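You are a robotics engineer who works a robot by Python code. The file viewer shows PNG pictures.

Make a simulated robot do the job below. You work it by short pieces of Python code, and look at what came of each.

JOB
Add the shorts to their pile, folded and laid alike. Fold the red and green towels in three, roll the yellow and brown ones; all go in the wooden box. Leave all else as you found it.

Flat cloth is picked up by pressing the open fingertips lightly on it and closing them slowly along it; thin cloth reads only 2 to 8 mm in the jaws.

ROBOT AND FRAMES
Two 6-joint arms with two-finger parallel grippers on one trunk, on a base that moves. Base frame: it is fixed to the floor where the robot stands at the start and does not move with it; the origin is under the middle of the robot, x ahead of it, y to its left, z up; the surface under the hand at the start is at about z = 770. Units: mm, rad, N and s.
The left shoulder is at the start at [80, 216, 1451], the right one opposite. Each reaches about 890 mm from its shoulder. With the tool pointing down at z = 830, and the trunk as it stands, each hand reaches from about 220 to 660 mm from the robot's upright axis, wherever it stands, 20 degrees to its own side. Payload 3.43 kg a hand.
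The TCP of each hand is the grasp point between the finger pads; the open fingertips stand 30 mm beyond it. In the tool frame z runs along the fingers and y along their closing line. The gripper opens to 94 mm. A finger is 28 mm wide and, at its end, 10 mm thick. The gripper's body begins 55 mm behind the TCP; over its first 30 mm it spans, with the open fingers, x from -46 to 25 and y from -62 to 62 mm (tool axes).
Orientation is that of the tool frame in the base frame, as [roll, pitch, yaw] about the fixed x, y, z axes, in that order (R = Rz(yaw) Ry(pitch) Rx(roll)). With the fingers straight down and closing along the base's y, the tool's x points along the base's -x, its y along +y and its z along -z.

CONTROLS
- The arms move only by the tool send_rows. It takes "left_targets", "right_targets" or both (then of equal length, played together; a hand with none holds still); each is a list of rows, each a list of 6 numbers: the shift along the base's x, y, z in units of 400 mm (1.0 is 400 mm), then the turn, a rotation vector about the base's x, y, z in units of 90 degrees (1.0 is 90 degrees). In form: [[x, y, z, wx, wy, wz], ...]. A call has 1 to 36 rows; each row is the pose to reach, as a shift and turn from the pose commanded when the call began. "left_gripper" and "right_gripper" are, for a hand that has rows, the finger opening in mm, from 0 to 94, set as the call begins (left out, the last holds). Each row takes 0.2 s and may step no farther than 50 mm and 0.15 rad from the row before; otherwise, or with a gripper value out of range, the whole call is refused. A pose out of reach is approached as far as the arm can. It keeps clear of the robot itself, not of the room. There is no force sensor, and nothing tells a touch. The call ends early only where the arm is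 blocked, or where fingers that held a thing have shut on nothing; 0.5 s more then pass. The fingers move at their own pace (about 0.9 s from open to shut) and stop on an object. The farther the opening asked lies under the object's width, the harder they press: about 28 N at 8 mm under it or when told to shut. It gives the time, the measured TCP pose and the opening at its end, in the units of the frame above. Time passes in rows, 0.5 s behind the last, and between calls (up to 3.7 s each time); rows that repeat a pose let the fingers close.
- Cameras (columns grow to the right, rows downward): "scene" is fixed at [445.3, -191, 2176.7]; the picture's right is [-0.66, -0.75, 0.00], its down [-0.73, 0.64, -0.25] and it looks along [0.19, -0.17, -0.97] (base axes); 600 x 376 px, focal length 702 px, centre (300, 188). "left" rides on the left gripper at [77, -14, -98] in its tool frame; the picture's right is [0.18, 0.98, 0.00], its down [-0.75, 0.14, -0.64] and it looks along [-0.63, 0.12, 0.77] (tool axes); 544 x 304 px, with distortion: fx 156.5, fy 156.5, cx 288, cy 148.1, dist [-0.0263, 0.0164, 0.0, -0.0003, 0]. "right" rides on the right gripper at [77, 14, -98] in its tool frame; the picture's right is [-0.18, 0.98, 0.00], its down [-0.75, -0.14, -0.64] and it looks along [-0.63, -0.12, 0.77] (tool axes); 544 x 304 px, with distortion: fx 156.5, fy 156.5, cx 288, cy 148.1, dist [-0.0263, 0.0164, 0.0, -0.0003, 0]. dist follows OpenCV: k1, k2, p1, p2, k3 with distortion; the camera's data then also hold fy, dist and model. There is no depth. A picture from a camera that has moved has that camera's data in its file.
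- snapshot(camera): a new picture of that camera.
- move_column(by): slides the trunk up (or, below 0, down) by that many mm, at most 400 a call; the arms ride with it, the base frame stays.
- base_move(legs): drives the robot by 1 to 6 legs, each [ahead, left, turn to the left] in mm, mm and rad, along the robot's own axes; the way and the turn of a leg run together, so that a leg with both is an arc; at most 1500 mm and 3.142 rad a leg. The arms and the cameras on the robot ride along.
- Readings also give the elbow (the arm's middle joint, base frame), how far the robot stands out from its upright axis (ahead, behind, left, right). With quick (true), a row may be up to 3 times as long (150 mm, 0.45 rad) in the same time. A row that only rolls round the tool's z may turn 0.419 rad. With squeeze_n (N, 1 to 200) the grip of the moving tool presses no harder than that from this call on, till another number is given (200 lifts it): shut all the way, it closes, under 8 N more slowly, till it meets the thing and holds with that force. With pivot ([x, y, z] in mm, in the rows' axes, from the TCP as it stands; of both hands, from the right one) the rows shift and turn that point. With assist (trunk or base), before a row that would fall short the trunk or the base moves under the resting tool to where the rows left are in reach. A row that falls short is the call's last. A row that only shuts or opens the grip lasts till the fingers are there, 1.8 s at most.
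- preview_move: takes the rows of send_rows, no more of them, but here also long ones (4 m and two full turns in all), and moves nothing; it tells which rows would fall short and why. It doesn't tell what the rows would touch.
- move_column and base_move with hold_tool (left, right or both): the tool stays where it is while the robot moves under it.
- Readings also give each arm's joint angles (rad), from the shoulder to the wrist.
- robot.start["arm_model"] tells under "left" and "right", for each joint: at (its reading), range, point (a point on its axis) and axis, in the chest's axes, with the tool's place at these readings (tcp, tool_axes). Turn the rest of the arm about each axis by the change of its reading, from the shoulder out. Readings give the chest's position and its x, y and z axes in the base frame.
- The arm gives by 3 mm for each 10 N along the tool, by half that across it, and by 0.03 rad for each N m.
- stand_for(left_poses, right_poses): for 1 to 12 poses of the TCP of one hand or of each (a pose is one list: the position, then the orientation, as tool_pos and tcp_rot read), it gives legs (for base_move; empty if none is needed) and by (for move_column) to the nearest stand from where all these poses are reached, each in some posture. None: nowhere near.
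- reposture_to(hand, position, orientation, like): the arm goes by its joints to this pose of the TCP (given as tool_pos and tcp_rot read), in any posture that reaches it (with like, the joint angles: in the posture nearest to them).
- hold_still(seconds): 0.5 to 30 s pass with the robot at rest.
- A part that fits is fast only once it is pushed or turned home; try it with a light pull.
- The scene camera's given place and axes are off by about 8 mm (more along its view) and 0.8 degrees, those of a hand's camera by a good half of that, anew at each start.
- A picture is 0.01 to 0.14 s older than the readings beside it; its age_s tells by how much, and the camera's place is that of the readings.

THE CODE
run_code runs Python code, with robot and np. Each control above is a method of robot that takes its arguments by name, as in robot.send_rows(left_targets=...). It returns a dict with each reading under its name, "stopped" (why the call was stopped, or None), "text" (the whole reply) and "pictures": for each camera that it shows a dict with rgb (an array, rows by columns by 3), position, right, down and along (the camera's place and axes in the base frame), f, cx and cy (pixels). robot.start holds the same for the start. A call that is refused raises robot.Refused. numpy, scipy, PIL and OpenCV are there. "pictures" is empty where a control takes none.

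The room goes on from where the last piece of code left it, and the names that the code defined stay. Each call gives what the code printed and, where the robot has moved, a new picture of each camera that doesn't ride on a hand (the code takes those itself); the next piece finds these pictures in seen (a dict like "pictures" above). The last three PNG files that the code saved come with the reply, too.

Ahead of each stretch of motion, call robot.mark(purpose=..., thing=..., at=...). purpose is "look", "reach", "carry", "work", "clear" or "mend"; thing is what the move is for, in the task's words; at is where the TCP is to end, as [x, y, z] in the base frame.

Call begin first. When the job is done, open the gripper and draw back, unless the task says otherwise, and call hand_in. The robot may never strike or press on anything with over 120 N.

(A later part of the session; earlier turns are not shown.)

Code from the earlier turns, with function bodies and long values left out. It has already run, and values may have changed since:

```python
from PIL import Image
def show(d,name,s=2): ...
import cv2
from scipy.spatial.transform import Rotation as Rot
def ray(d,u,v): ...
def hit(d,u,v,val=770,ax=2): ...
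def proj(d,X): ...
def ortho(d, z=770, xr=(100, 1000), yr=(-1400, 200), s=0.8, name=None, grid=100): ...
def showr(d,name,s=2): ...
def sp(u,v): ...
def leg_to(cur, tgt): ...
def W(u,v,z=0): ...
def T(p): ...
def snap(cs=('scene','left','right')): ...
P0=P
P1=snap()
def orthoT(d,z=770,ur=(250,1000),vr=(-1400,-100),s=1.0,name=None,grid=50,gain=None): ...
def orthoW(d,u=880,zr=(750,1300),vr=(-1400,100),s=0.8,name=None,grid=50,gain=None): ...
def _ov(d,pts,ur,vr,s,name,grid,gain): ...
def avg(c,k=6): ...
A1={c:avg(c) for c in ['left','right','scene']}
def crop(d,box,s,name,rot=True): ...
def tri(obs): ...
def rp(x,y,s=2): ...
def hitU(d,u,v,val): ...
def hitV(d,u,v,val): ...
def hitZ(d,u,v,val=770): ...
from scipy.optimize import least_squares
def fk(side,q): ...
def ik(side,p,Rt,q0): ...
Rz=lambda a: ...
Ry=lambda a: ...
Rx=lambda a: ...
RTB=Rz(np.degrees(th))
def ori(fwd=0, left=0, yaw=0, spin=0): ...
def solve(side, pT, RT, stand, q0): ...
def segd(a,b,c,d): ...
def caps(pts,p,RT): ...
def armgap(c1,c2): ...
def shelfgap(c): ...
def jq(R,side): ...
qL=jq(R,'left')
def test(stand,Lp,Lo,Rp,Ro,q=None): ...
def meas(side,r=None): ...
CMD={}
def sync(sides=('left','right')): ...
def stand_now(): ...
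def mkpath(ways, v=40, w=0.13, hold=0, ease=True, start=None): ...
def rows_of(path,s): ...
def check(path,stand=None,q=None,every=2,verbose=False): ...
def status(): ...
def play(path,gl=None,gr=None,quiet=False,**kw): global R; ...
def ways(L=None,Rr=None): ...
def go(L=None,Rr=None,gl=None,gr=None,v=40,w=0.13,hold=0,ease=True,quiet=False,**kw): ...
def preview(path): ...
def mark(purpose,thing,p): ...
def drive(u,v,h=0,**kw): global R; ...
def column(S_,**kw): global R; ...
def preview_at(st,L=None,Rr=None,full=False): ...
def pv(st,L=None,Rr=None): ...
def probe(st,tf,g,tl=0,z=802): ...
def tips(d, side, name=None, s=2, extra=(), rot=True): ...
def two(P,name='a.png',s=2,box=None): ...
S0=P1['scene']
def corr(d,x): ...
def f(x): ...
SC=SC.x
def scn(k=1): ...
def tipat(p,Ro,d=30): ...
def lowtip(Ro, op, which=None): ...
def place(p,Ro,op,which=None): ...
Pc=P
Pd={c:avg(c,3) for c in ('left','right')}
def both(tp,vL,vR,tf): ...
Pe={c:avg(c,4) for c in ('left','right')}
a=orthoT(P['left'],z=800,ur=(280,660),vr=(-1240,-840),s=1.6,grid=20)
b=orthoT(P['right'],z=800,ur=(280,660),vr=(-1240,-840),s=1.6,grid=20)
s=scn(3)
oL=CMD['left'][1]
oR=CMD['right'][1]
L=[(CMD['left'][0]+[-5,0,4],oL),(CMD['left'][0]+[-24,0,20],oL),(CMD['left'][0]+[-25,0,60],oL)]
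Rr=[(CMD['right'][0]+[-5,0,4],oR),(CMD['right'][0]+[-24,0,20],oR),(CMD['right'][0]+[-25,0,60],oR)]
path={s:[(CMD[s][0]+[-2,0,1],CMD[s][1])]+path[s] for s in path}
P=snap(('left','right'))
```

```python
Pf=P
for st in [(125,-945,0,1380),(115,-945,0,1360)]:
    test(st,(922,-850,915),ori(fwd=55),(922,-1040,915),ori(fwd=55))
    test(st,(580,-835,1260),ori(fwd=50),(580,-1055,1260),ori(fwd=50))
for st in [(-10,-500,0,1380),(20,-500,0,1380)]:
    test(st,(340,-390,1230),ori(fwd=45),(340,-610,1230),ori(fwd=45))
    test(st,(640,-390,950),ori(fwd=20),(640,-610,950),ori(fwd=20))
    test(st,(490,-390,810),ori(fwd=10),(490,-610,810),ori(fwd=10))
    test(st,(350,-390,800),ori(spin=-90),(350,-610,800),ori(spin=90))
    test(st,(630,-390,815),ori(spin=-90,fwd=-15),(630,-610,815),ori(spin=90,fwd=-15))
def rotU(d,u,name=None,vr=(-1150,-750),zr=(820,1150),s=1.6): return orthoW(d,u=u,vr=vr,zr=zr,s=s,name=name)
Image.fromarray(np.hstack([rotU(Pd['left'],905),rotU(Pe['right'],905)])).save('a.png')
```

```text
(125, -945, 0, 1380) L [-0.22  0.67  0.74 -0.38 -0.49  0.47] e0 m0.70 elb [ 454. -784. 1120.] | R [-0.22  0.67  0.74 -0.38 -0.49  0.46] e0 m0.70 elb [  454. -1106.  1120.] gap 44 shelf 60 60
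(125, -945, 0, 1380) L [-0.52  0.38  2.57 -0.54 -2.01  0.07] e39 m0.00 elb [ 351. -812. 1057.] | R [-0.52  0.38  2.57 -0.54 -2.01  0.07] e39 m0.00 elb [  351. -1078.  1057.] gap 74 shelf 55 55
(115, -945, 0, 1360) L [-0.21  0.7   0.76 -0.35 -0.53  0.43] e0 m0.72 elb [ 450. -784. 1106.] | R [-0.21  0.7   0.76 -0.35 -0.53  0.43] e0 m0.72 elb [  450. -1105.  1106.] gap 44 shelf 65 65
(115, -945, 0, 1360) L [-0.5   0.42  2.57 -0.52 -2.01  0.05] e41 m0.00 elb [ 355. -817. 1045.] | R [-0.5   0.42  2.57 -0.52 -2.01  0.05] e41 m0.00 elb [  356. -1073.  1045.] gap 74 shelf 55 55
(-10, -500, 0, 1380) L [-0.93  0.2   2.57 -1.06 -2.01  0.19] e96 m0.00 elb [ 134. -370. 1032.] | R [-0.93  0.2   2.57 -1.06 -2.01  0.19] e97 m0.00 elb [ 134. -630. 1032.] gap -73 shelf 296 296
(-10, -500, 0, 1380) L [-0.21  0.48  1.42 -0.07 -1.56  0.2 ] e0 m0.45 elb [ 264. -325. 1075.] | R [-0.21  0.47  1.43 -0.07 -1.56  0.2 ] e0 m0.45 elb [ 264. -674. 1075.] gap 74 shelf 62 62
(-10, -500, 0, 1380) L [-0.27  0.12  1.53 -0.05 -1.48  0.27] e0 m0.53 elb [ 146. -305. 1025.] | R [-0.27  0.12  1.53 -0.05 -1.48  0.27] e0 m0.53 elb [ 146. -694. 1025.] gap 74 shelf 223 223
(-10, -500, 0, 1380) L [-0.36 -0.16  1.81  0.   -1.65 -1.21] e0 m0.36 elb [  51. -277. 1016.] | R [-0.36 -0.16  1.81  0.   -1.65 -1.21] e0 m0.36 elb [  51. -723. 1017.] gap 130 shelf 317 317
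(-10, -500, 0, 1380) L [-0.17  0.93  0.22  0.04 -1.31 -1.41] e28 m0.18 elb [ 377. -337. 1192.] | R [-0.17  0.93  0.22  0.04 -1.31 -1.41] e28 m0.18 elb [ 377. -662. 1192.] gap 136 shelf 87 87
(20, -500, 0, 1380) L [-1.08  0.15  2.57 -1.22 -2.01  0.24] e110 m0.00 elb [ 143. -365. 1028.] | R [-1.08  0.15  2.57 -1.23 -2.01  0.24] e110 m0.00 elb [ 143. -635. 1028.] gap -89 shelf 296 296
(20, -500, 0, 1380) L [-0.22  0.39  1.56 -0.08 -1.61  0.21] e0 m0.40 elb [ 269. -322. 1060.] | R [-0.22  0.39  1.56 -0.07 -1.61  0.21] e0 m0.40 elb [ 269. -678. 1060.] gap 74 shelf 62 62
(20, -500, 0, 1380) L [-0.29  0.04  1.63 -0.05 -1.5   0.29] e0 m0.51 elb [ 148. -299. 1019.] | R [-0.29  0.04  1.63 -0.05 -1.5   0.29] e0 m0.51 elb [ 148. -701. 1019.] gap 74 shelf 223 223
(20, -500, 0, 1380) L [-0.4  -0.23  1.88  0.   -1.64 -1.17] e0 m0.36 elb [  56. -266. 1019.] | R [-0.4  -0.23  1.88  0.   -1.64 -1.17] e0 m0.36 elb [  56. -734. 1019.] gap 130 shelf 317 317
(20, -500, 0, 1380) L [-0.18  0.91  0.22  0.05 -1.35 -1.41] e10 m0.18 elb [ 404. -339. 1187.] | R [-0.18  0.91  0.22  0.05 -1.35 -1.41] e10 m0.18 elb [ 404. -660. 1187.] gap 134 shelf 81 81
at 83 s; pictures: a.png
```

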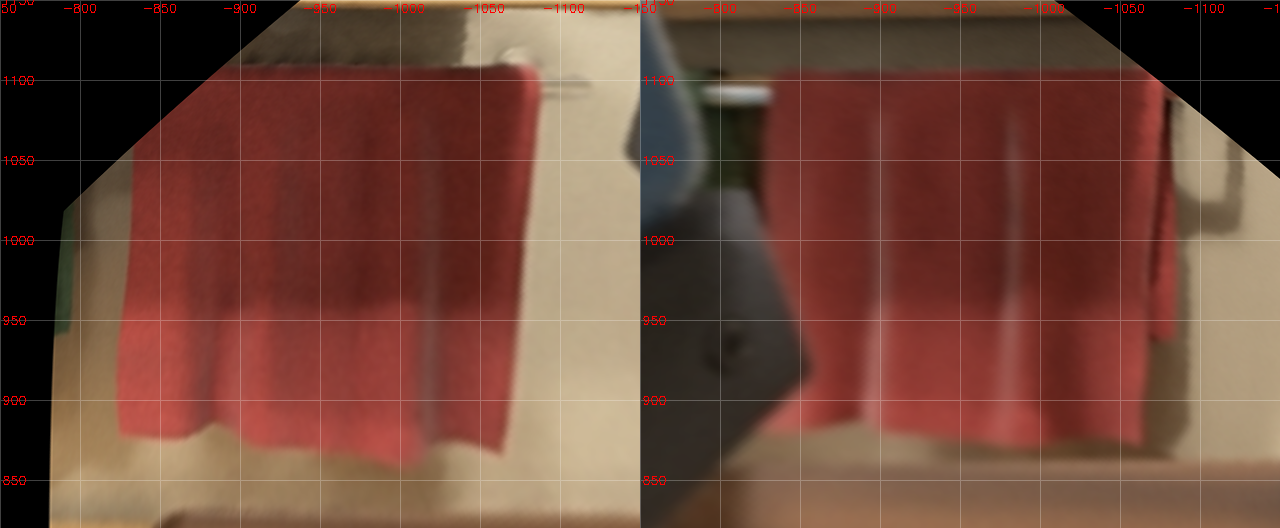

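```python
MIR=np.diag([1.,-1,1])
def mir(Ro): return MIR@Ro@np.diag([1.,-1,1])
def sg(Y,d,s): return ori(fwd=90-d,yaw=-Y,spin=s)   # left hand side grip; right is its mirror
def pair(u,vc,hw,z,Ro): return (np.array([u,vc+hw,z],float),Ro),(np.array([u,vc-hw,z],float),mir(Ro))
def tp(st,u,hw,z,Ro,q=None,nm=''):
    Lp,Rp=pair(u,st[1],hw,z,Ro); a=solve('left',*Lp,st,qL if q is None else q); c=caps(a[3],*Lp)
    print(nm,st,(u,z),'q',a[0].round(2),'e%.0f m%.2f'%a[1:3],'elb',a[3][3].round(),'wr',a[3][5].round(),'shelf %.0f'%shelfgap(c)); return a[0]
q0=np.array([0,0.7,0.7,1.0,-0.8,2.0])
for st in [(125,-945,0,1320),(135,-945,0,1350)]:
    q=tp(st,905,105,905,sg(45,22,180),q0,'grasp')
    for u,z,Y,d,s in [(760,960,50,15,200),(620,1050,55,10,220),(590,1290,55,0,230),(590,1290,60,-15,230),(600,1290,45,10,230)]:
        q=tp(st,u,105,z,sg(Y,d,s),q)
st=(-80,-600,0,1320)
for u,z,Y,d,s in [(400,1190,55,0,230),(540,1050,50,15,230),(680,910,50,25,230),(565,805,65,45,240)]:
    q=tp(st,u,105,z,sg(Y,d,s),q)
st=(60,-600,0,1320)
for u,z,Y,d,s in [(680,910,70,35,230),(565,805,90,45,240),(565,805,100,45,230)]:
    q=tp(st,u,105,z,sg(Y,d,s),q)
```

```text
grasp (125, -945, 0, 1320) (905, 905) q [ 0.04  0.68  0.75  1.17 -0.83  1.74] e0 m0.72 elb [ 461. -719. 1062.] wr [ 771. -706.  982.] shelf 108
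 (125, -945, 0, 1320) (760, 960) q [ 0.1   0.21  1.6   1.12 -1.08  2.35] e0 m0.65 elb [ 317. -719.  974.] wr [ 633. -688. 1013.] shelf 86
 (125, -945, 0, 1320) (620, 1050) q [ 0.18 -0.07  2.17  1.19 -1.3   2.89] e0 m0.11 elb [ 217. -727.  956.] wr [ 504. -675. 1086.] shelf 53
 (125, -945, 0, 1320) (590, 1290) q [ 0.2   0.1   2.35  1.53 -1.14  3.  ] e94 m0.00 elb [ 276. -714.  963.] wr [ 502. -668. 1185.] shelf 54
 (125, -945, 0, 1320) (590, 1290) q [ 0.17  0.1   2.3   1.7  -1.05  3.  ] e57 m0.00 elb [ 278. -717.  964.] wr [ 515. -676. 1175.] shelf 58
 (125, -945, 0, 1320) (600, 1290) q [ 0.2   0.06  2.41  1.34 -1.1   3.  ] e122 m0.00 elb [ 264. -718.  961.] wr [ 485. -674. 1187.] shelf 42
grasp (135, -945, 0, 1350) (905, 905) q [ 0.04  0.68  0.66  1.26 -0.8   1.62] e0 m0.63 elb [ 470. -718. 1091.] wr [ 771. -706.  982.] shelf 95
 (135, -945, 0, 1350) (760, 960) q [ 0.1   0.18  1.55  1.17 -1.05  2.27] e0 m0.73 elb [ 315. -719. 1000.] wr [ 633. -688. 1013.] shelf 86
 (135, -945, 0, 1350) (620, 1050) q [ 0.19 -0.13  2.13  1.22 -1.27  2.79] e0 m0.21 elb [ 206. -731.  986.] wr [ 504. -675. 1086.] shelf 53
 (135, -945, 0, 1350) (590, 1290) q [ 0.22  0.01  2.39  1.51 -1.15  3.  ] e81 m0.00 elb [ 256. -720.  988.] wr [ 491. -669. 1198.] shelf 54
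 (135, -945, 0, 1350) (590, 1290) q [ 0.19  0.03  2.33  1.68 -1.08  3.  ] e45 m0.00 elb [ 260. -721.  989.] wr [ 506. -674. 1187.] shelf 58
 (135, -945, 0, 1350) (600, 1290) q [ 0.2  -0.03  2.45  1.32 -1.11  3.  ] e109 m0.00 elb [ 241. -724.  987.] wr [ 474. -676. 1201.] shelf 42
 (-80, -600, 0, 1320) (400, 1190) q [ 0.21 -0.01  2.29  1.45 -1.19  3.  ] e48 m0.00 elb [  33. -377.  957.] wr [ 292. -322. 1137.] shelf 239
 (-80, -600, 0, 1320) (540, 1050) q [ 0.12  0.23  1.8   1.11 -1.2   3.  ] e19 m0.00 elb [ 119. -370.  976.] wr [ 418. -335. 1085.] shelf 126
 (-80, -600, 0, 1320) (680, 910) q [ 0.06  0.64  0.87  1.08 -0.97  2.69] e0 m0.31 elb [ 246. -370. 1052.] wr [ 561. -353.  997.] shelf 144
 (-80, -600, 0, 1320) (565, 805) q [ 0.04  0.45  1.05  0.76 -1.24  2.85] e0 m0.15 elb [ 190. -376. 1010.] wr [ 504. -364.  950.] shelf 230
 (60, -600, 0, 1320) (680, 910) q [ 0.1   0.37  1.41  0.92 -1.49  2.76] e0 m0.24 elb [ 306. -368.  996.] wr [ 623. -337. 1028.] shelf 102
 (60, -600, 0, 1320) (565, 805) q [ 0.08  0.2   1.42  0.79 -1.66  2.59] e0 m0.35 elb [ 247. -376.  972.] wr [ 565. -350.  950.] shelf 197
 (60, -600, 0, 1320) (565, 805) q [ 0.07  0.27  1.32  0.77 -1.76  2.28] e0 m0.25 elb [ 273. -375.  981.] wr [ 590. -352.  950.] shelf 186
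at 83 s; pictures: none, as the robot has not moved
```

```python
mark('reach','red towel',(640,-815,960))
drive(125,-945,0)
Lp,Rp=pair(635,-945,135,1090,sg(45,22,180))
path=mkpath(ways([Lp],[Rp]));check(path);preview(path)
```

```text
left at [ 459.6 -834.2  894.3] off [0. 0. 0.] rot off 0.000 open 36.5 q [-0.74 -0.54  2.   -0.59 -0.96 -0.61]
right at [  461.4 -1054.3   894.1] off [0. 0. 0.] rot off 0.000 open 36.2 q [-0.74 -0.54  2.   -0.58 -0.96 -0.62]
t 84.8 stand [ 128.8 -946.3    0.2 1449.3] stopped None
rows 18 {'e': 118.3, 'm': 0.0, 'gap': 134.45, 'shelf': 41.69, 'dq': 0.37, 'low': 949.44} end q [-0.34 -0.33  2.18 -0.15 -0.59 -3.  ] [-0.34 -0.33  2.18 -0.15 -0.59 -3.  ]
left hand would fall short: row 11, 12, 13, 14, 15, 16, 17, 18 (row 11: joint 6 at its end (1 is at the shoulder); short by 12.0 mm and 0.105 rad; another posture of the arm reaches the last pose; with assist the robot looks for a place from which the rows are in reach)
right hand would fall short: row 11, 12, 13, 14, 15, 16, 17, 18 (row 11: joint 6 at its end (1 is at the shoulder); short by 11.0 mm and 0.087 rad; another posture of the arm reaches the last pose; with assist the robot looks for a place from which the rows are in reach)
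at 85 s; pictures: scene
```

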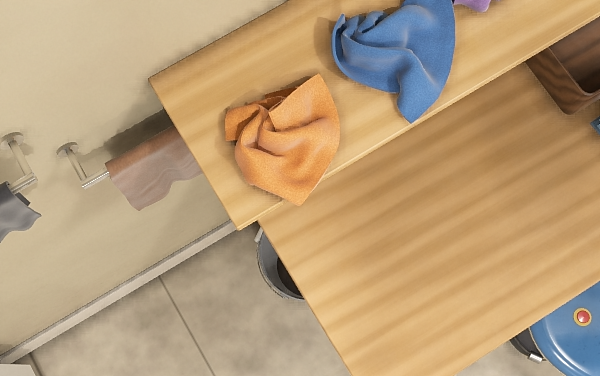

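```python
def pairs_(lst,vc):
    L=[];Rr=[]
    for u,hw,z,Ro in lst:
        a,b=pair(u,vc,hw,z,Ro);L.append(a);Rr.append(b)
    return ways(L,Rr)
w_=pairs_([(520,118,975,sg(15,39,0)),(580,126,1040,sg(30,30,90)),(635,135,1090,sg(45,22,180))],-945)
path=mkpath(w_,w=0.14);check(path);preview(path)
mark('reach','red towel',(635,-810,1090))
play(path,gl=56,gr=56)
Pg=snap(('left','right'))
column(1320)
P=snap(('left','right'))
def twoN(P,name='a.png',s=2,box=None):
    ims=[np.array(crop(P[k],box or (0,0,544,304),s,None,rot=False)) for k in ('left','right') if k in P]
    Image.fromarray(np.vstack(ims)).save(name)
twoN(Pg,'a.png');twoN(P,'b.png')
```

```text
rows 33 {'e': 0.0, 'm': 0.35, 'gap': 121.93, 'shelf': 41.69, 'dq': 0.12, 'low': 942.11} end q [ 0.18 -0.13  2.08  0.96 -1.21  2.18] [ 0.18 -0.14  2.08  0.95 -1.21  2.18]
left hand would fall short: row 24, 25, 26, 27, 28, 29, 30, 31, 32, 33 (row 24: joint 6 at its end (1 is at the shoulder); short by 3.0 mm and 1.484 rad; another posture of the arm reaches the last pose; with assist the robot looks for a place from which the rows are in reach)
right hand would fall short: row 24, 25, 26, 27, 28, 29, 30, 31, 32, 33 (row 24: joint 6 at its end (1 is at the shoulder); short by 3.0 mm and 1.484 rad; another posture of the arm reaches the last pose; with assist the robot looks for a place from which the rows are in reach)
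left at [ 633.9 -810.7 1090.3] off [-1.1 -0.7  0.3] rot off 0.003 open 56.3 q [ 0.18 -0.13  2.08  0.96 -1.21  2.18]
right at [  633.9 -1081.3  1090.6] off [-1.1 -1.3  0.6] rot off 0.006 open 56.2 q [ 0.18 -0.13  2.08  0.95 -1.21  2.19]
t 92.0 stand [ 126.7 -947.5    0.1 1449.3] stopped None
left at [ 634.  -810.7  961.7] off [0. 0. 0.] rot off 0.000 open 56.3 q [ 0.18 -0.13  2.08  0.96 -1.21  2.18]
right at [  633.6 -1080.5   961.9] off [0. 0. 0.] rot off 0.000 open 56.2 q [ 0.18 -0.13  2.09  0.94 -1.21  2.2 ]
t 94.1 stand [ 126.6 -947.5    0.2 1319.8] stopped None
at 94 s; pictures: scene, a.png, b.png
```

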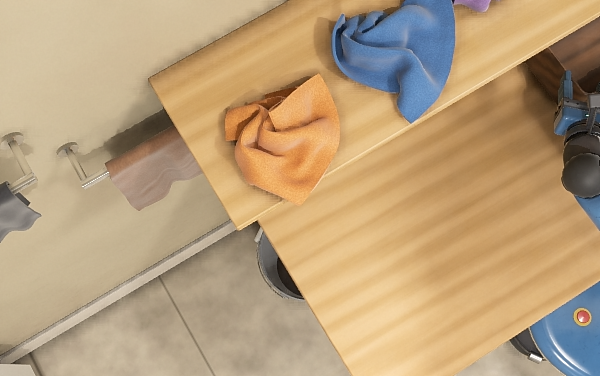

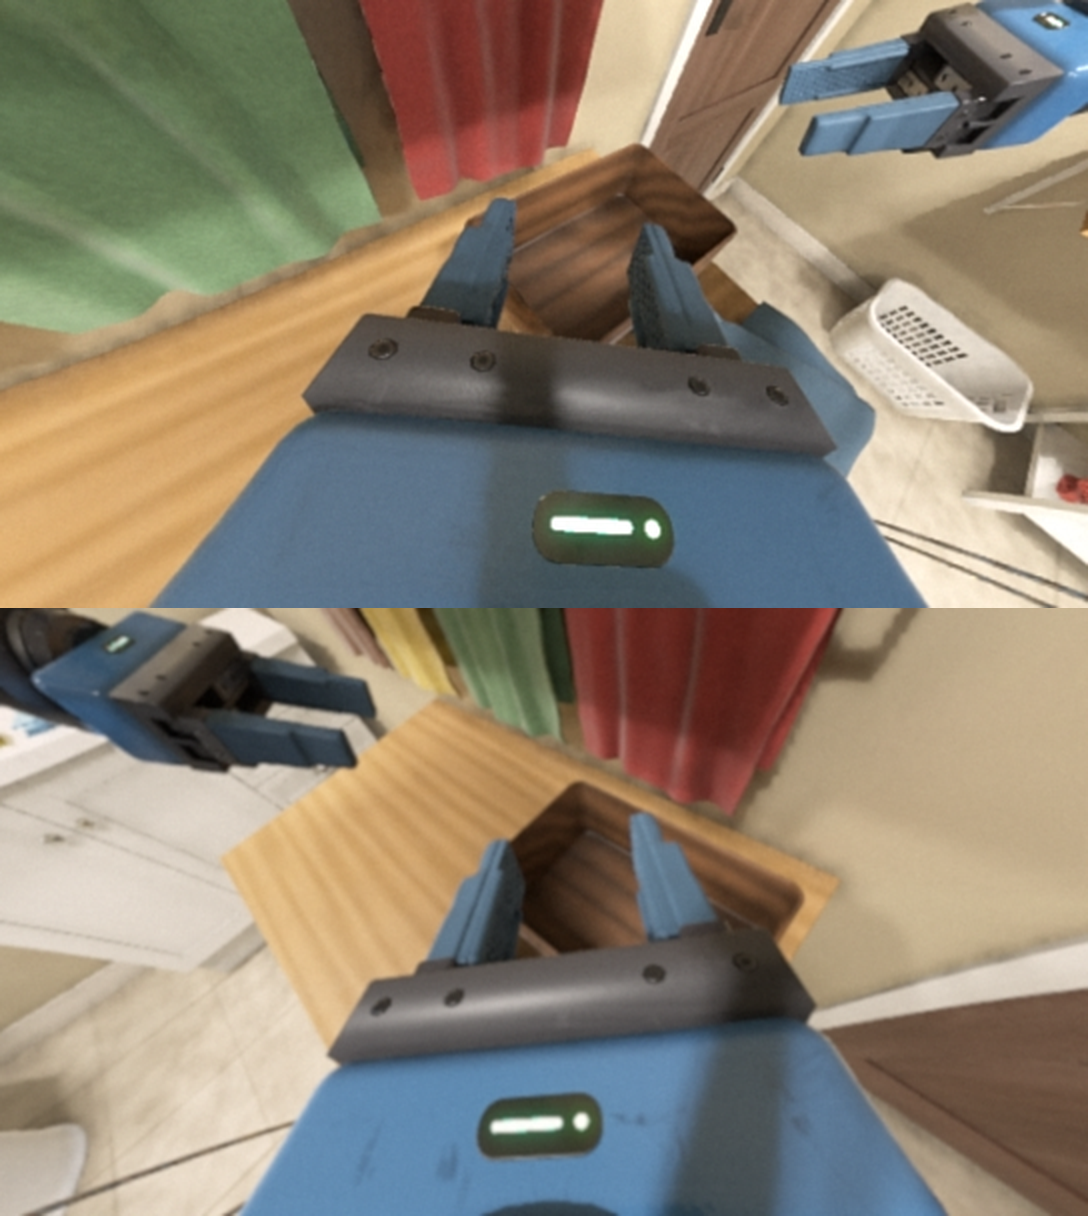

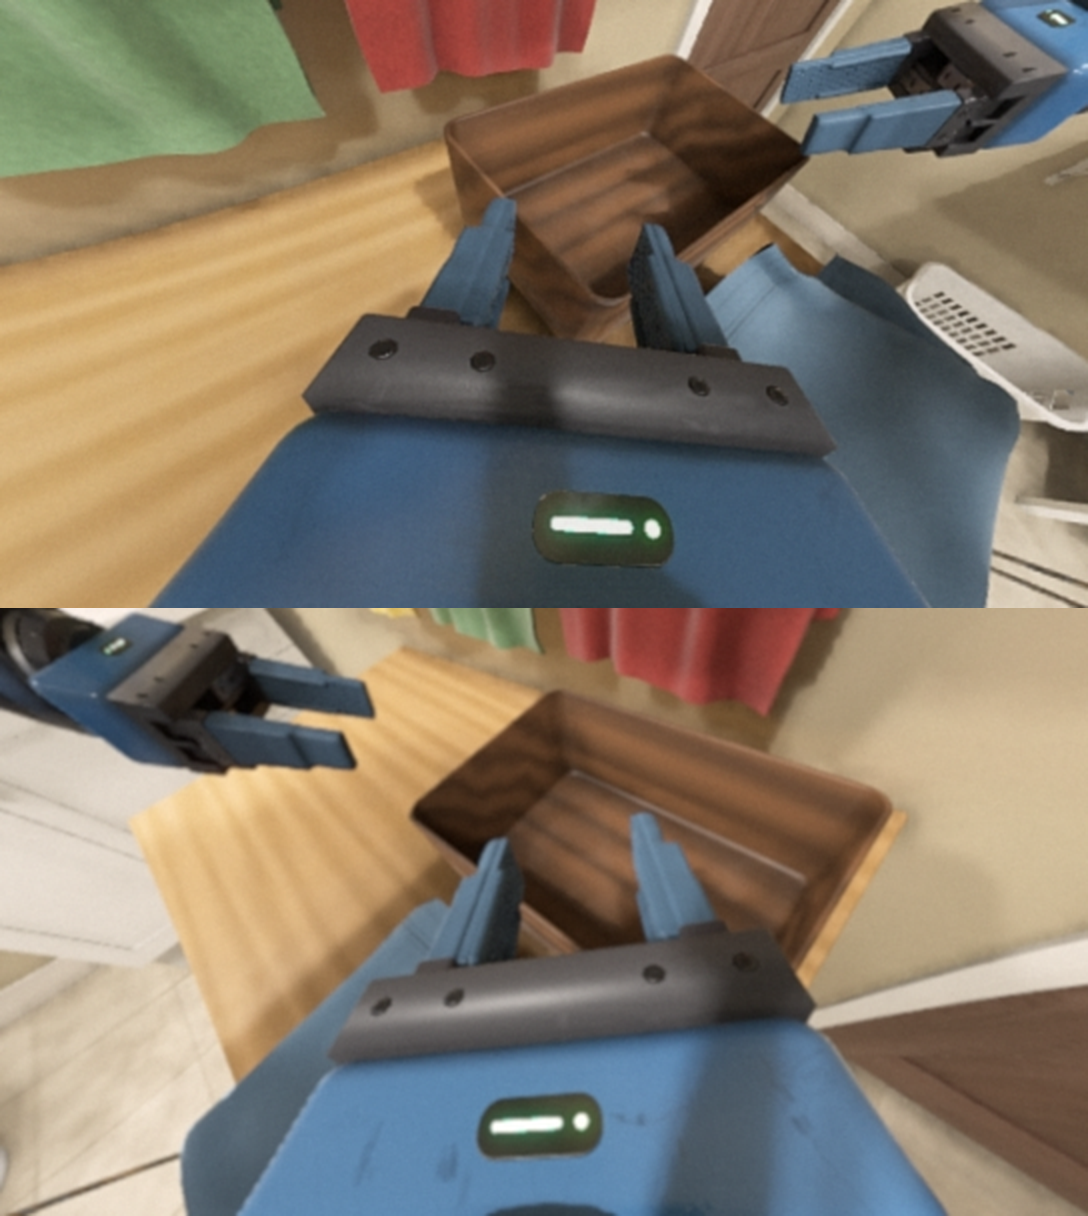

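```python
def rows_of(path,s):
    p0,R0=CMD[s]; out=[]; prev=np.zeros(3)
    for p,r in path:
        rv=Rot.from_matrix(r@R0.T).as_rotvec(); a=np.linalg.norm(rv)
        if a>1e-6:
            alt=rv*(a-2*np.pi)/a
            if np.linalg.norm(alt-prev)<np.linalg.norm(rv-prev): rv=alt
        prev=rv; out.append([float(x) for x in np.r_[RTB@(p-p0)/400,RTB@rv/(np.pi/2)]])
    return out
def np_(x,y,s=2): return (x/s-0.5+0.5/s,y/s-0.5+0.5/s)
Ph=P
print('BL',tri([(Pg['left'],np_(420,200)),(Pg['right'],np_(586,750-608)),(P['left'],np_(383,92)),(P['right'],np_(566,652-608))]))
print('BR',tri([(Pg['left'],np_(566,146)),(Pg['right'],np_(733,814-608)),(P['left'],np_(583,51)),(P['right'],np_(767,716-608))]))
print('green BR',tri([(Pg['left'],np_(382,216)),(Pg['right'],np_(561,740-608)),(P['left'],np_(326,116)),(P['right'],np_(544,653-608))]))
print('back flap BR',tri([(Pg['right'],np_(772,768-608)),(P['right'],np_(834,617-608)),(Pe['right'],rp(843,942-608))]))
print('table back right',tri([(Pg['right'],np_(839,879-608)),(P['right'],np_(908,813-608)),(Pe['right'],rp(808,1105-608))]))
print('box rim',tri([(P['left'],np_(446,127)),(P['right'],np_(555,690-608))]))
a=orthoT(Pg['left'],z=868,ur=(840,980),vr=(-1120,-720),s=3,grid=20);b=orthoT(Pg['right'],z=868,ur=(840,980),vr=(-1120,-720),s=3,grid=20)
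Image.fromarray(np.vstack([a,b])).save('a.png')
```

```text
BL (array([ 888., -834.,  899.]), [4.6, 1.2, 0.7, 4.4])
BR (array([  891., -1063.,   888.]), [2.9, 1.9, 1.2, 5.7])
green BR (array([ 891., -787.,  893.]), [7.0, 6.2, 3.0, 6.7])
back flap BR (array([  930., -1073.,   934.]), [2.1, 2.9, 0.8])
table back right (array([  993., -1215.,   751.]), [3.4, 4.0, 4.3])
box rim (array([ 835., -859.,  890.]), [2.2, 2.2])
at 94 s; pictures: a.png
```

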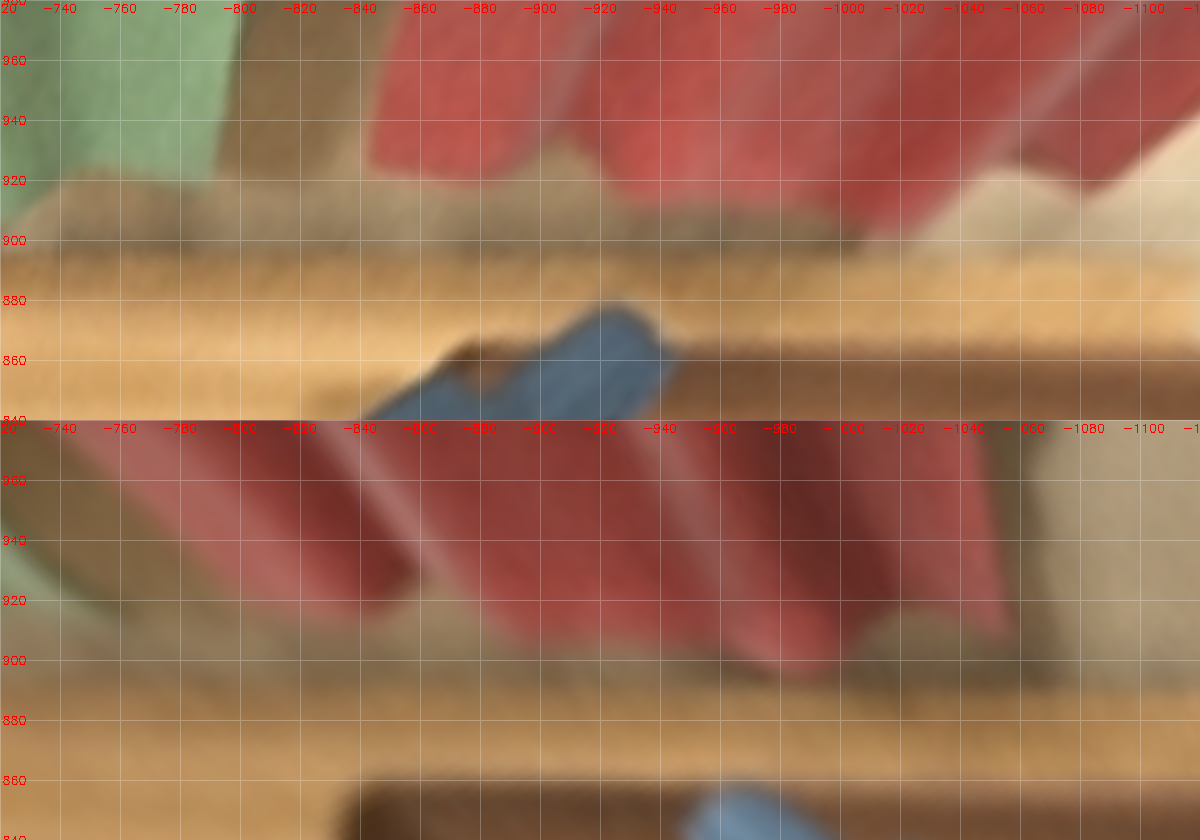

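```python
Ah={c:avg(c,5) for c in ('left','right')}
def zoom(d,cx,cy,hw,hh,s):
    a=np.asarray(d['rgb']).astype('uint8'); a=np.pad(a,((60,60),(60,60),(0,0)))
    im=np.array(Image.fromarray(a[cy-hh+60:cy+hh+60,cx-hw+60:cx+hw+60]).resize((2*hw*s,2*hh*s),Image.BICUBIC))
    for x in range(cx-hw,cx+hw):
        if x%10==0: X=int((x-cx+hw+.5)*s); cv2.line(im,(X,0),(X,6),(255,0,0),1); cv2.putText(im,str(x),(X-12,18),0,0.38,(255,0,0),1)
    for y in range(cy-hh,cy+hh):
        if y%10==0: Y=int((y-cy+hh+.5)*s); cv2.line(im,(0,Y),(6,Y),(255,0,0),1); cv2.putText(im,str(y),(8,Y+4),0,0.38,(255,0,0),1)
    return im
def fingerpts(side,op,d,w=14):
    p,r=meas(side); return [(sx,sy,proj(d,W(*(p+r@np.array([sx*w,sy*op/2,30]))))) for sx in(1,-1) for sy in(1,-1)]
ims=[]
for cam,oth,cx in (('left','right',420),('right','left',160)):
    row=[]
    for side,(x0,y0) in ((cam,(288,125)),(oth,(cx,55))):
        im=zoom(Ah[cam],x0,y0,50,35,6)
        for sx,sy,(u,v) in fingerpts(side,56.3,Ah[cam]):
            cv2.circle(im,(int((u-x0+50+.5)*6),int((v-y0+35+.5)*6)),3,(255,255,0) if sx>0 else (0,255,0),-1); print(cam,side,sx,sy,np.round([u,v],1))
        row.append(im)
    ims.append(np.hstack(row))
Image.fromarray(np.vstack(ims)).save('a.png')
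```

```text
left left 1 1 [319.6 116.9]
left left 1 -1 [257.6 106.2]
left left -1 1 [311.2 140.9]
left left -1 -1 [255.8 132.4]
left right 1 1 [394.2  39.5]
left right 1 -1 [404.5  60.9]
left right -1 1 [388.3  56.8]
left right -1 -1 [397.  78.]
right right 1 1 [316.9 105.6]
right right 1 -1 [255.1 116.2]
right right -1 1 [318.8 131.9]
right right -1 -1 [263.7 140.2]
right left 1 1 [170.5  60.1]
right left 1 -1 [180.6  38.3]
right left -1 1 [178.4  77.2]
right left -1 -1 [186.9  55.8]
at 94 s; pictures: a.png
```

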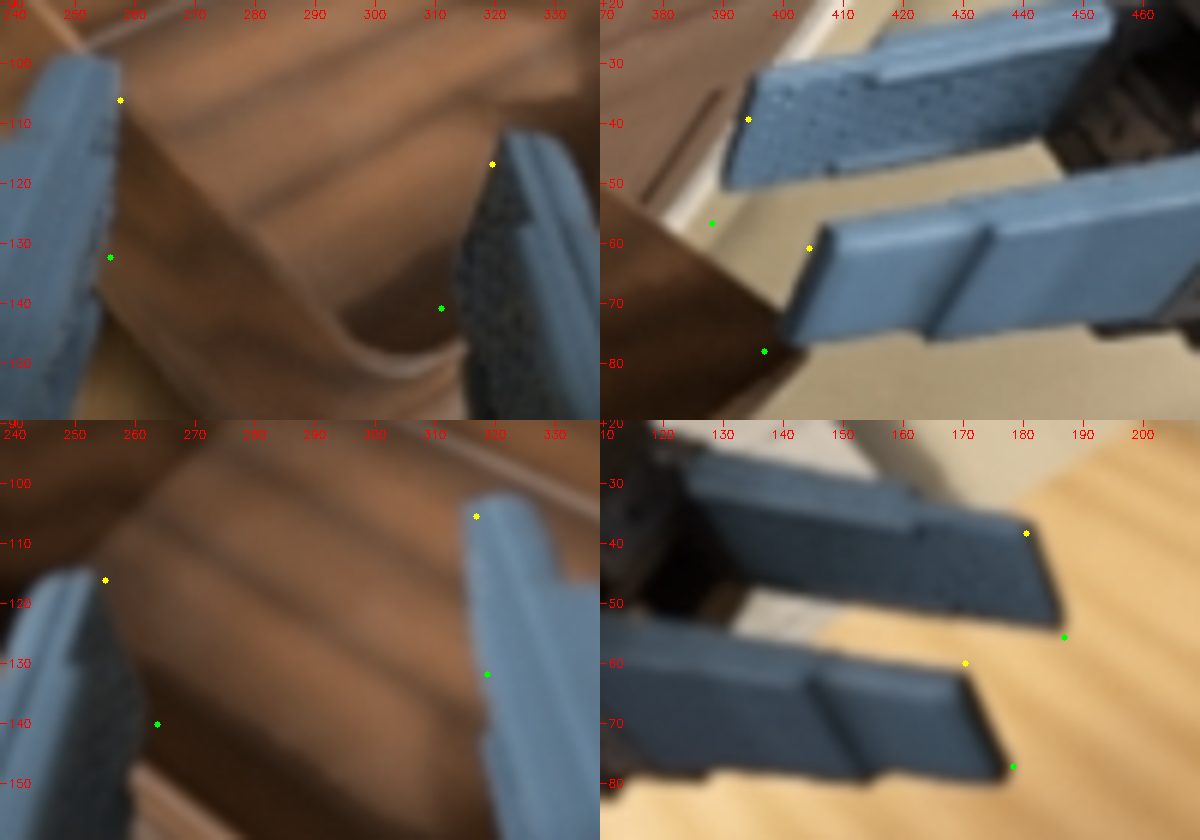

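```python
def cc(d,x):
    # correction in the camera's own axes
    d=dict(d); M=np.array([d['right'],d['down'],d['along']]).T
    M2=M@Rot.from_rotvec(x[:3]).as_matrix()
    d['right'],d['down'],d['along']=M2[:,0],M2[:,1],M2[:,2]; d['position']=np.array(d['position'])+M@x[3:6]; return d
FO=[('left','left',1,-1,257.5,99.3),('left','left',1,1,321.5,111),('left','left',-1,1,313.3,134),('left','right',1,1,395,32.3),('left','right',-1,1,389.7,51.5),('left','right',1,-1,406,56.7),
('right','right',1,1,314.7,102.5),('right','right',1,-1,252.8,114),('right','right',-1,-1,261.7,137.5),('right','left',1,-1,181,37.3),('right','left',-1,-1,187,54.5),('right','left',1,1,169.8,61.3)]
HP={s:meas(s) for s in('left','right')}
l_,r_='left','right'
ST={'tbr':[(r_,Pd,rp(704,1120-608)),(r_,Pe,rp(808,1105-608)),(r_,Pf,rp(750,1118-608)),(r_,Pg,np_(839,879-608)),(r_,Ph,np_(908,813-608))],
'tfr':[(r_,A1,rp(661,521)),(r_,Pf,rp(364,1202-608)),(l_,Pd,rp(787,294))],
'tbl':[(r_,Pg,np_(438,699-608)),(r_,Ph,np_(403,646-608))],
'tfl':[(r_,Pg,np_(221,860-608)),(r_,Ph,np_(129,820-608))],
'rBR':[(l_,Pg,np_(566,146)),(r_,Pg,np_(733,814-608)),(l_,Ph,np_(583,51)),(r_,Ph,np_(767,716-608)),(l_,Pd,rp(367,363)),(r_,Pd,rp(668,992-608)),(l_,Pe,rp(269,322)),(r_,Pe,rp(778,958-608)),(l_,P1,rp(937,216)),(r_,P0,rp(873,149))],
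'rBL':[(l_,Pg,np_(420,200)),(l_,Ph,np_(383,92)),(l_,Pd,rp(257,549)),(l_,Pe,rp(83,508)),(l_,Pf,rp(182,514)),(r_,Pc,rp(720,1110-608))],
'gBR':[(l_,Pg,np_(382,216)),(r_,Pg,np_(561,740-608)),(l_,Ph,np_(326,116)),(r_,Ph,np_(544,653-608)),(l_,Pf,rp(153,562)),(r_,Pc,rp(694,1067-608))],
'bBL':[(r_,P0,rp(207,160)),(l_,P1,rp(196,145))],
'crotch':[(r_,P0,rp(560,391)),(l_,P1,rp(441,448))],
'rack':[(l_,Pc,rp(955,183)),(l_,Pd,rp(1020,242)),(l_,Pe,rp(1047,192))]}
keys=list(ST); X0=np.array([W(*tri([(Pp[c],uv) for c,Pp,uv in ST[k]])[0]) for k in keys])
def fb(x,det=False):
    cx={'left':x[:6],'right':x[6:12]}; X=x[12:].reshape(-1,3); r=[]
    for cam,side,sx,sy,u,v in FO:
        p,Rm=HP[side]; a=proj(cc(Ah[cam],cx[cam]),W(*(p+Rm@np.array([sx*13.5,sy*56.3/2,30])))); r+=[(a[0]-u)/0.6,(a[1]-v)/0.6]
    for k,Xk in zip(keys,X):
        for c,Pp,uv in ST[k]:
            a=proj(cc(Pp[c],cx[c]),Xk); r+=[(a[0]-uv[0])/0.9,(a[1]-uv[1])/0.9]
            if det and np.hypot(r[-1],r[-2])>2: print(k,c,np.round(r[-2:],1))
        if k[0]=='t': r.append((Xk[2]-768)/3)
        if k=='crotch': r.append((Xk[2]-771)/3)
        if k=='rack': r.append(Xk[2]/20)
    for c in cx: r+=list(cx[c][:3]/0.012)+list(cx[c][3:]/4)
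    return np.array(r,float)
sol=least_squares(fb,np.r_[np.zeros(12),X0.ravel()],loss='soft_l1',x_scale='jac')
print(np.degrees(sol.x[:3]).round(2),sol.x[3:6].round(1),np.degrees(sol.x[6:9]).round(2),sol.x[9:12].round(1),'rms',np.sqrt(np.mean(sol.fun**2)).round(2)); fb(sol.x,True)
print(sol.fun[:24].round(1))
for k,Xk in zip(keys,sol.x[12:].reshape(-1,3)): print(k,T(Xk).round(1))
CX={'left':sol.x[:6].copy(),'right':sol.x[6:12].copy()}
def C(Pp): return {k:(cc(v,CX[k]) if k in CX else corr(v,SC)) for k,v in Pp.items()}
g_,h_,d_=C(Pg),C(Ph),C(Pd)
for z in (880,):
    ims=[orthoT(x,z=z,ur=(590,980),vr=(-1220,-760),s=1.3,grid=20) for x in (g_['left'],g_['right'],h_['left'],h_['right'])]
    Image.fromarray(np.vstack([np.hstack(ims[:2]),np.hstack(ims[2:])])).save('a.png')
```

```text
[-0.28 -0.08  0.1 ] [-1.2  5.6  0.4] [-0.27 -0.1   0.56] [ 1.8  2.6 -2.7] rms 1.03
tbr right [-1.   2.1]
tfr right [-0.9 -3. ]
rBL right [ 0.6 -2.6]
gBR left [0.5 2.3]
gBR right [2.5 2.1]
gBR right [ 1.8 -1.7]
[ 2.5  0.2 -0.7 -1.1 -0.9  0.4  1.   3.9 -0.   0.7 -0.  -1.5 -0.8  0.8  1.8  0.2  1.2 -0.8 -2.1  1.7 -1.7  0.9  0.4 -2.2]
tbr [  970.4 -1215.8   765.3]
tfr [  309.7 -1212.    762.5]
tbl [ 977.4 -186.3  768. ]
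tfl [ 325.9 -179.2  768.6]
rBR [  893.8 -1064.8   878.7]
rBL [ 895.1 -832.2  888.8]
gBR [ 897.9 -784.4  881.1]
bBL [893.2   1.3 884. ]
crotch [ 540.9 -521.5  770.7]
rack [ -647.5 -1999.5    -1. ]
at 94 s; pictures: a.png
```

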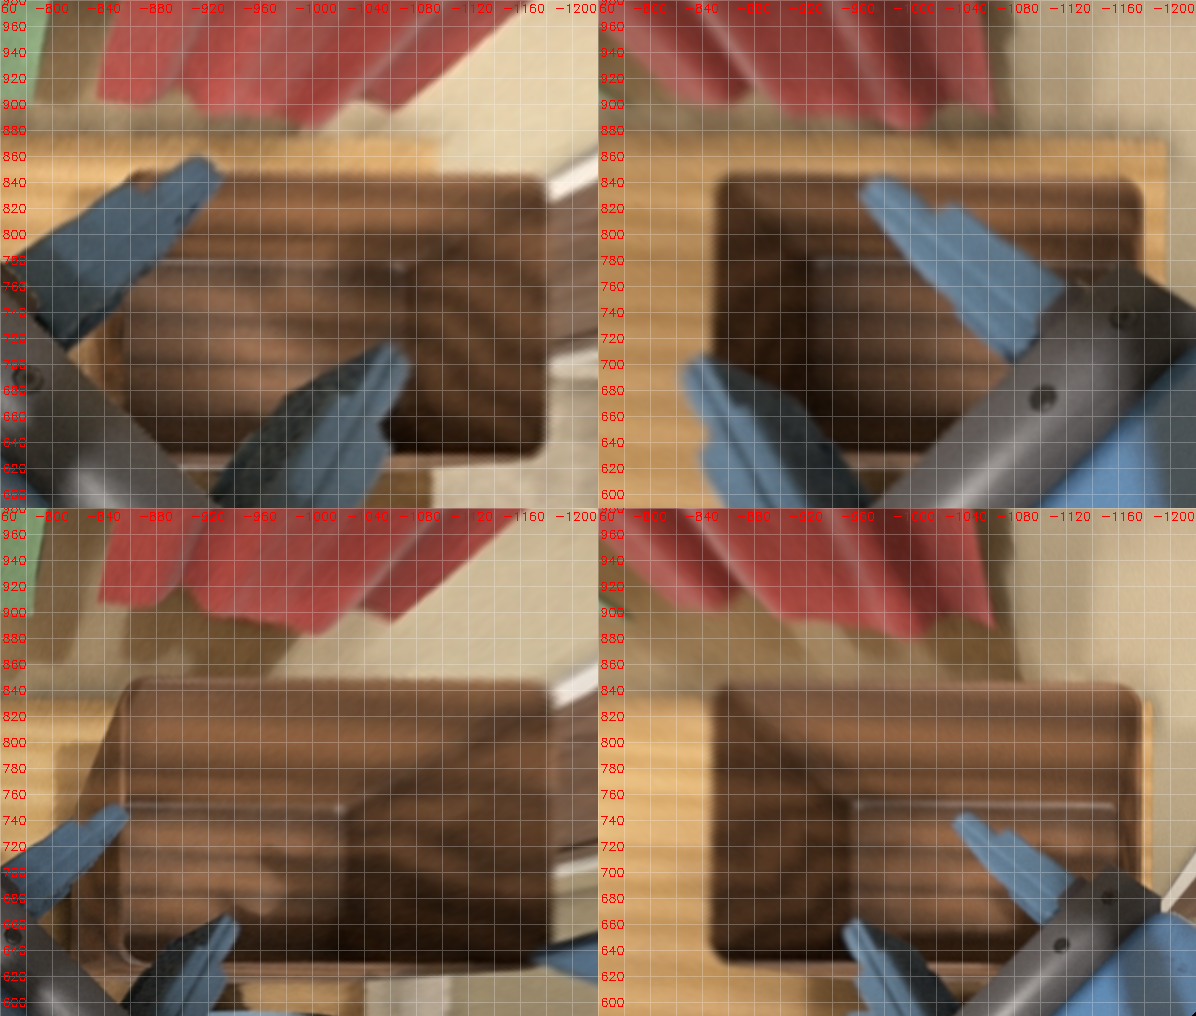

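```python
def snapc(cs=('left','right'),k=1): return C({c:avg(c,k) for c in cs})
s_=corr(S0,SC)
print('shelf',hitU(s_,*sp(298,157),972).round(), [hitZ(s_,*sp(477,460),z).round() for z in (1160,1180)])
pf=C(Pf); print('shelf corner top/under',tri([(pf['left'],rp(70,168)),(pf['right'],rp(1052,826-608))]),tri([(pf['left'],rp(103,284)),(pf['right'],rp(992,926-608))]))
G=sg(45,25,180)
w_=pairs_([(770,150,955,G),(835,143,938,G),(881,98,913,G)],-948)
path=mkpath(w_,v=30);check(path);preview(path)
```

```text
shelf [ 972. -133. 1167.] [array([ 694., -131., 1160.]), array([ 690., -131., 1180.])]
shelf corner top/under (array([  689., -1077.,  1167.]), [5.9, 5.9]) (array([  972., -1078.,  1165.]), [2.5, 2.5])
rows 11 {'e': 0.0, 'm': 0.52, 'gap': 120.37, 'shelf': 72.13, 'dq': 0.13, 'low': 900.74} end q [ 0.02  0.57  1.01  0.99 -0.9   1.96] [ 0.03  0.56  1.02  0.99 -0.9   1.96]
every row is in reach
at 94 s; pictures: scene
```

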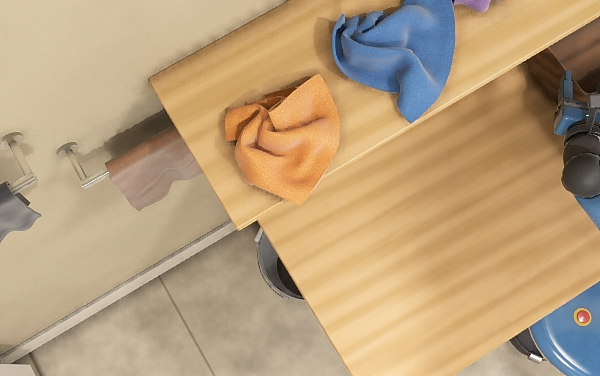

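```python
def shelfgap(c):
    g=1e9
    for a,b,r in c:
        A=a+(b-a)*np.linspace(0,1,15)[:,None]
        du=np.maximum(682-A[:,0],0); dz=np.maximum(np.maximum(1145-A[:,2],A[:,2]-1260),0); dv=np.maximum(A[:,1]+120,0)
        g=min(g,np.min(np.sqrt(du**2+dz**2+dv**2))-r)
    return g
mark('reach','red towel',(881,-850,913))
play(mkpath(pairs_([(770,150,955,G),(845,134,936,G)],-948),v=35),gl=70,gr=70)
P=snapc();twoN(P,'b.png')
a=orthoT(P['left'],z=885,ur=(840,960),vr=(-960,-720),s=2.5,grid=20);b=orthoT(P['right'],z=880,ur=(840,960),vr=(-1160,-920),s=2.5,grid=20)
Image.fromarray(np.hstack([a,b])).save('a.png')
```

```text
left at [ 845.5 -814.4  935. ] off [ 0.5 -0.4 -1. ] rot off 0.005 open 70.4 q [ 0.09  0.45  1.27  0.94 -1.05  2.06]
right at [  845.3 -1082.3   934.8] off [ 0.3 -0.3 -1.2] rot off 0.008 open 70.2 q [ 0.1   0.45  1.28  0.96 -1.05  2.05]
t 96.1 stand [ 127.2 -947.4    0.1 1319.8] stopped None
at 96 s; pictures: scene, b.png, a.png
```

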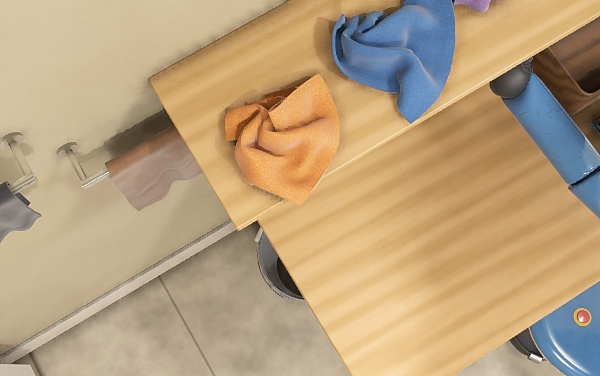

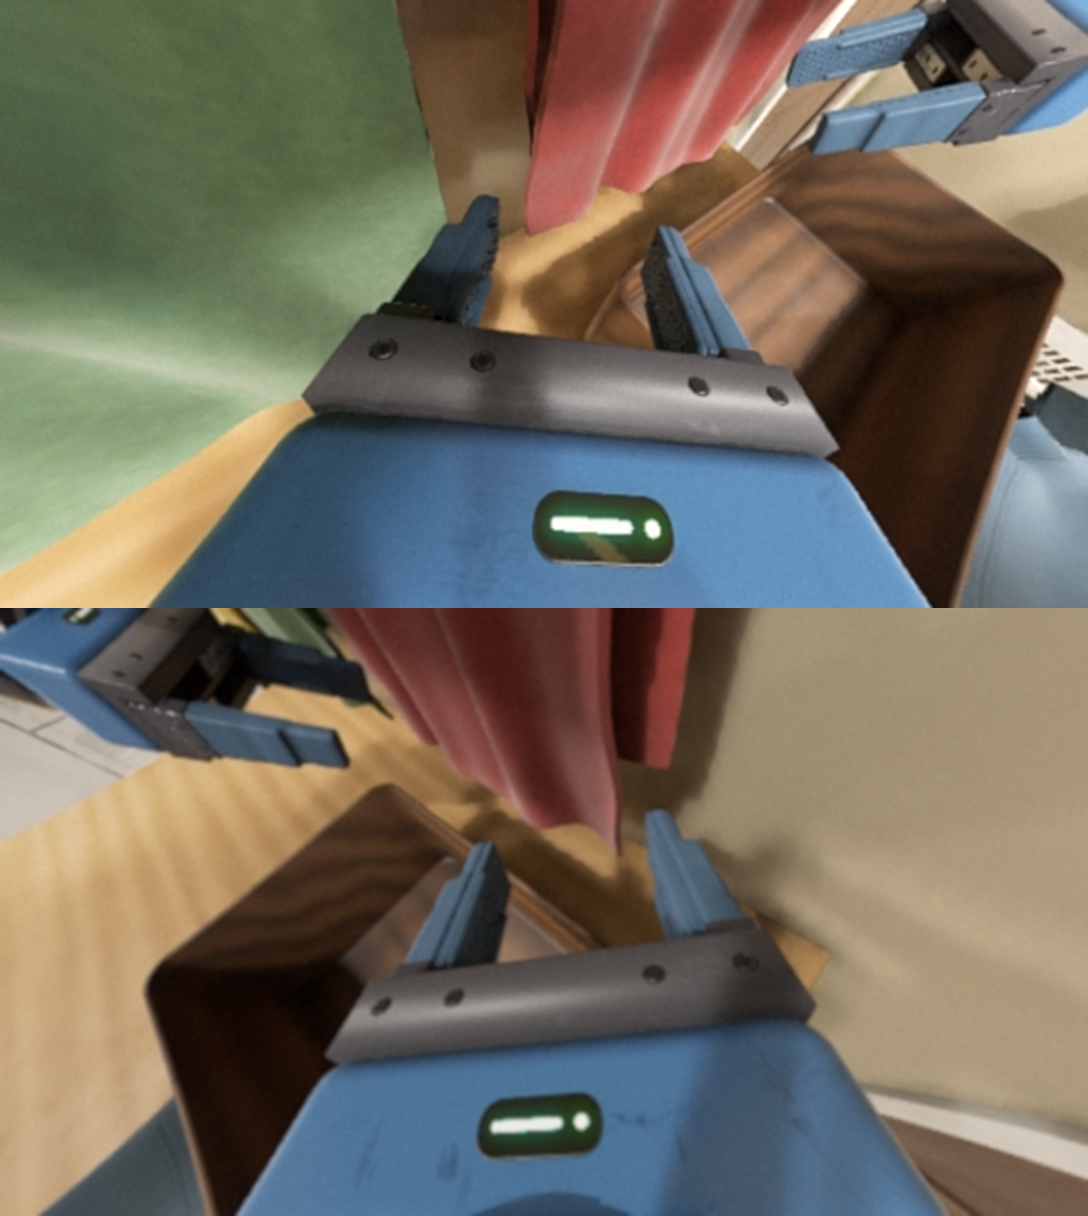

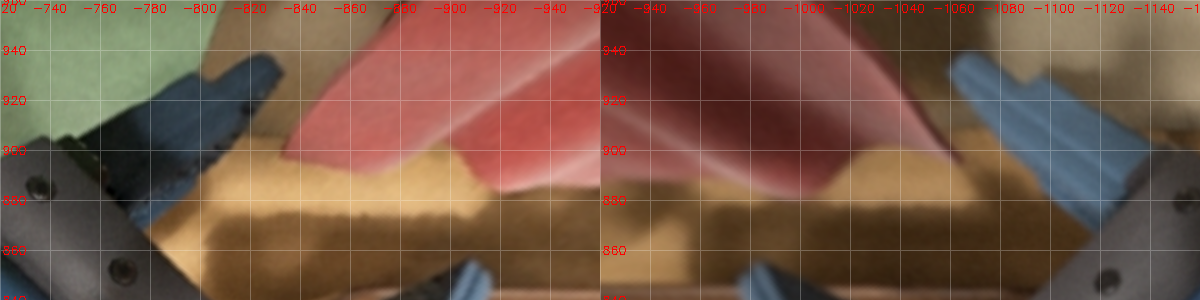

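```python
mark('reach','red towel',(879,-851,912))
play(mkpath(pairs_([(879,97,912,G)],-948),v=20))
P=snapc();twoN(P,'a.png')
play(mkpath(pairs_([(879,97,912,G)],-948),hold=3),gl=0,gr=0,squeeze_n=25)
P=snapc();twoN(P,'b.png')
```

```text
left at [ 879.1 -851.4  911.2] off [ 0.1 -0.4 -0.8] rot off 0.003 open 70.4 q [ 0.02  0.56  1.02  0.99 -0.9   1.96]
right at [  879.2 -1045.1   910.9] off [ 0.2 -0.1 -1.1] rot off 0.006 open 70.2 q [ 0.03  0.56  1.02  1.   -0.91  1.96]
t 97.8 stand [ 126.9 -947.4    0.2 1319.8] stopped None
left at [ 878.5 -851.1  911.1] off [-0.5 -0.1 -0.9] rot off 0.005 open 7.5 q [ 0.02  0.56  1.02  0.99 -0.9   1.97]
right at [  879.3 -1045.2   911.1] off [ 0.3 -0.2 -0.9] rot off 0.006 open 7.2 q [ 0.03  0.56  1.02  1.   -0.9   1.95]
t 100.8 stand [ 126.9 -947.4    0.2 1319.8] stopped None
at 101 s; pictures: scene, a.png, b.png
```

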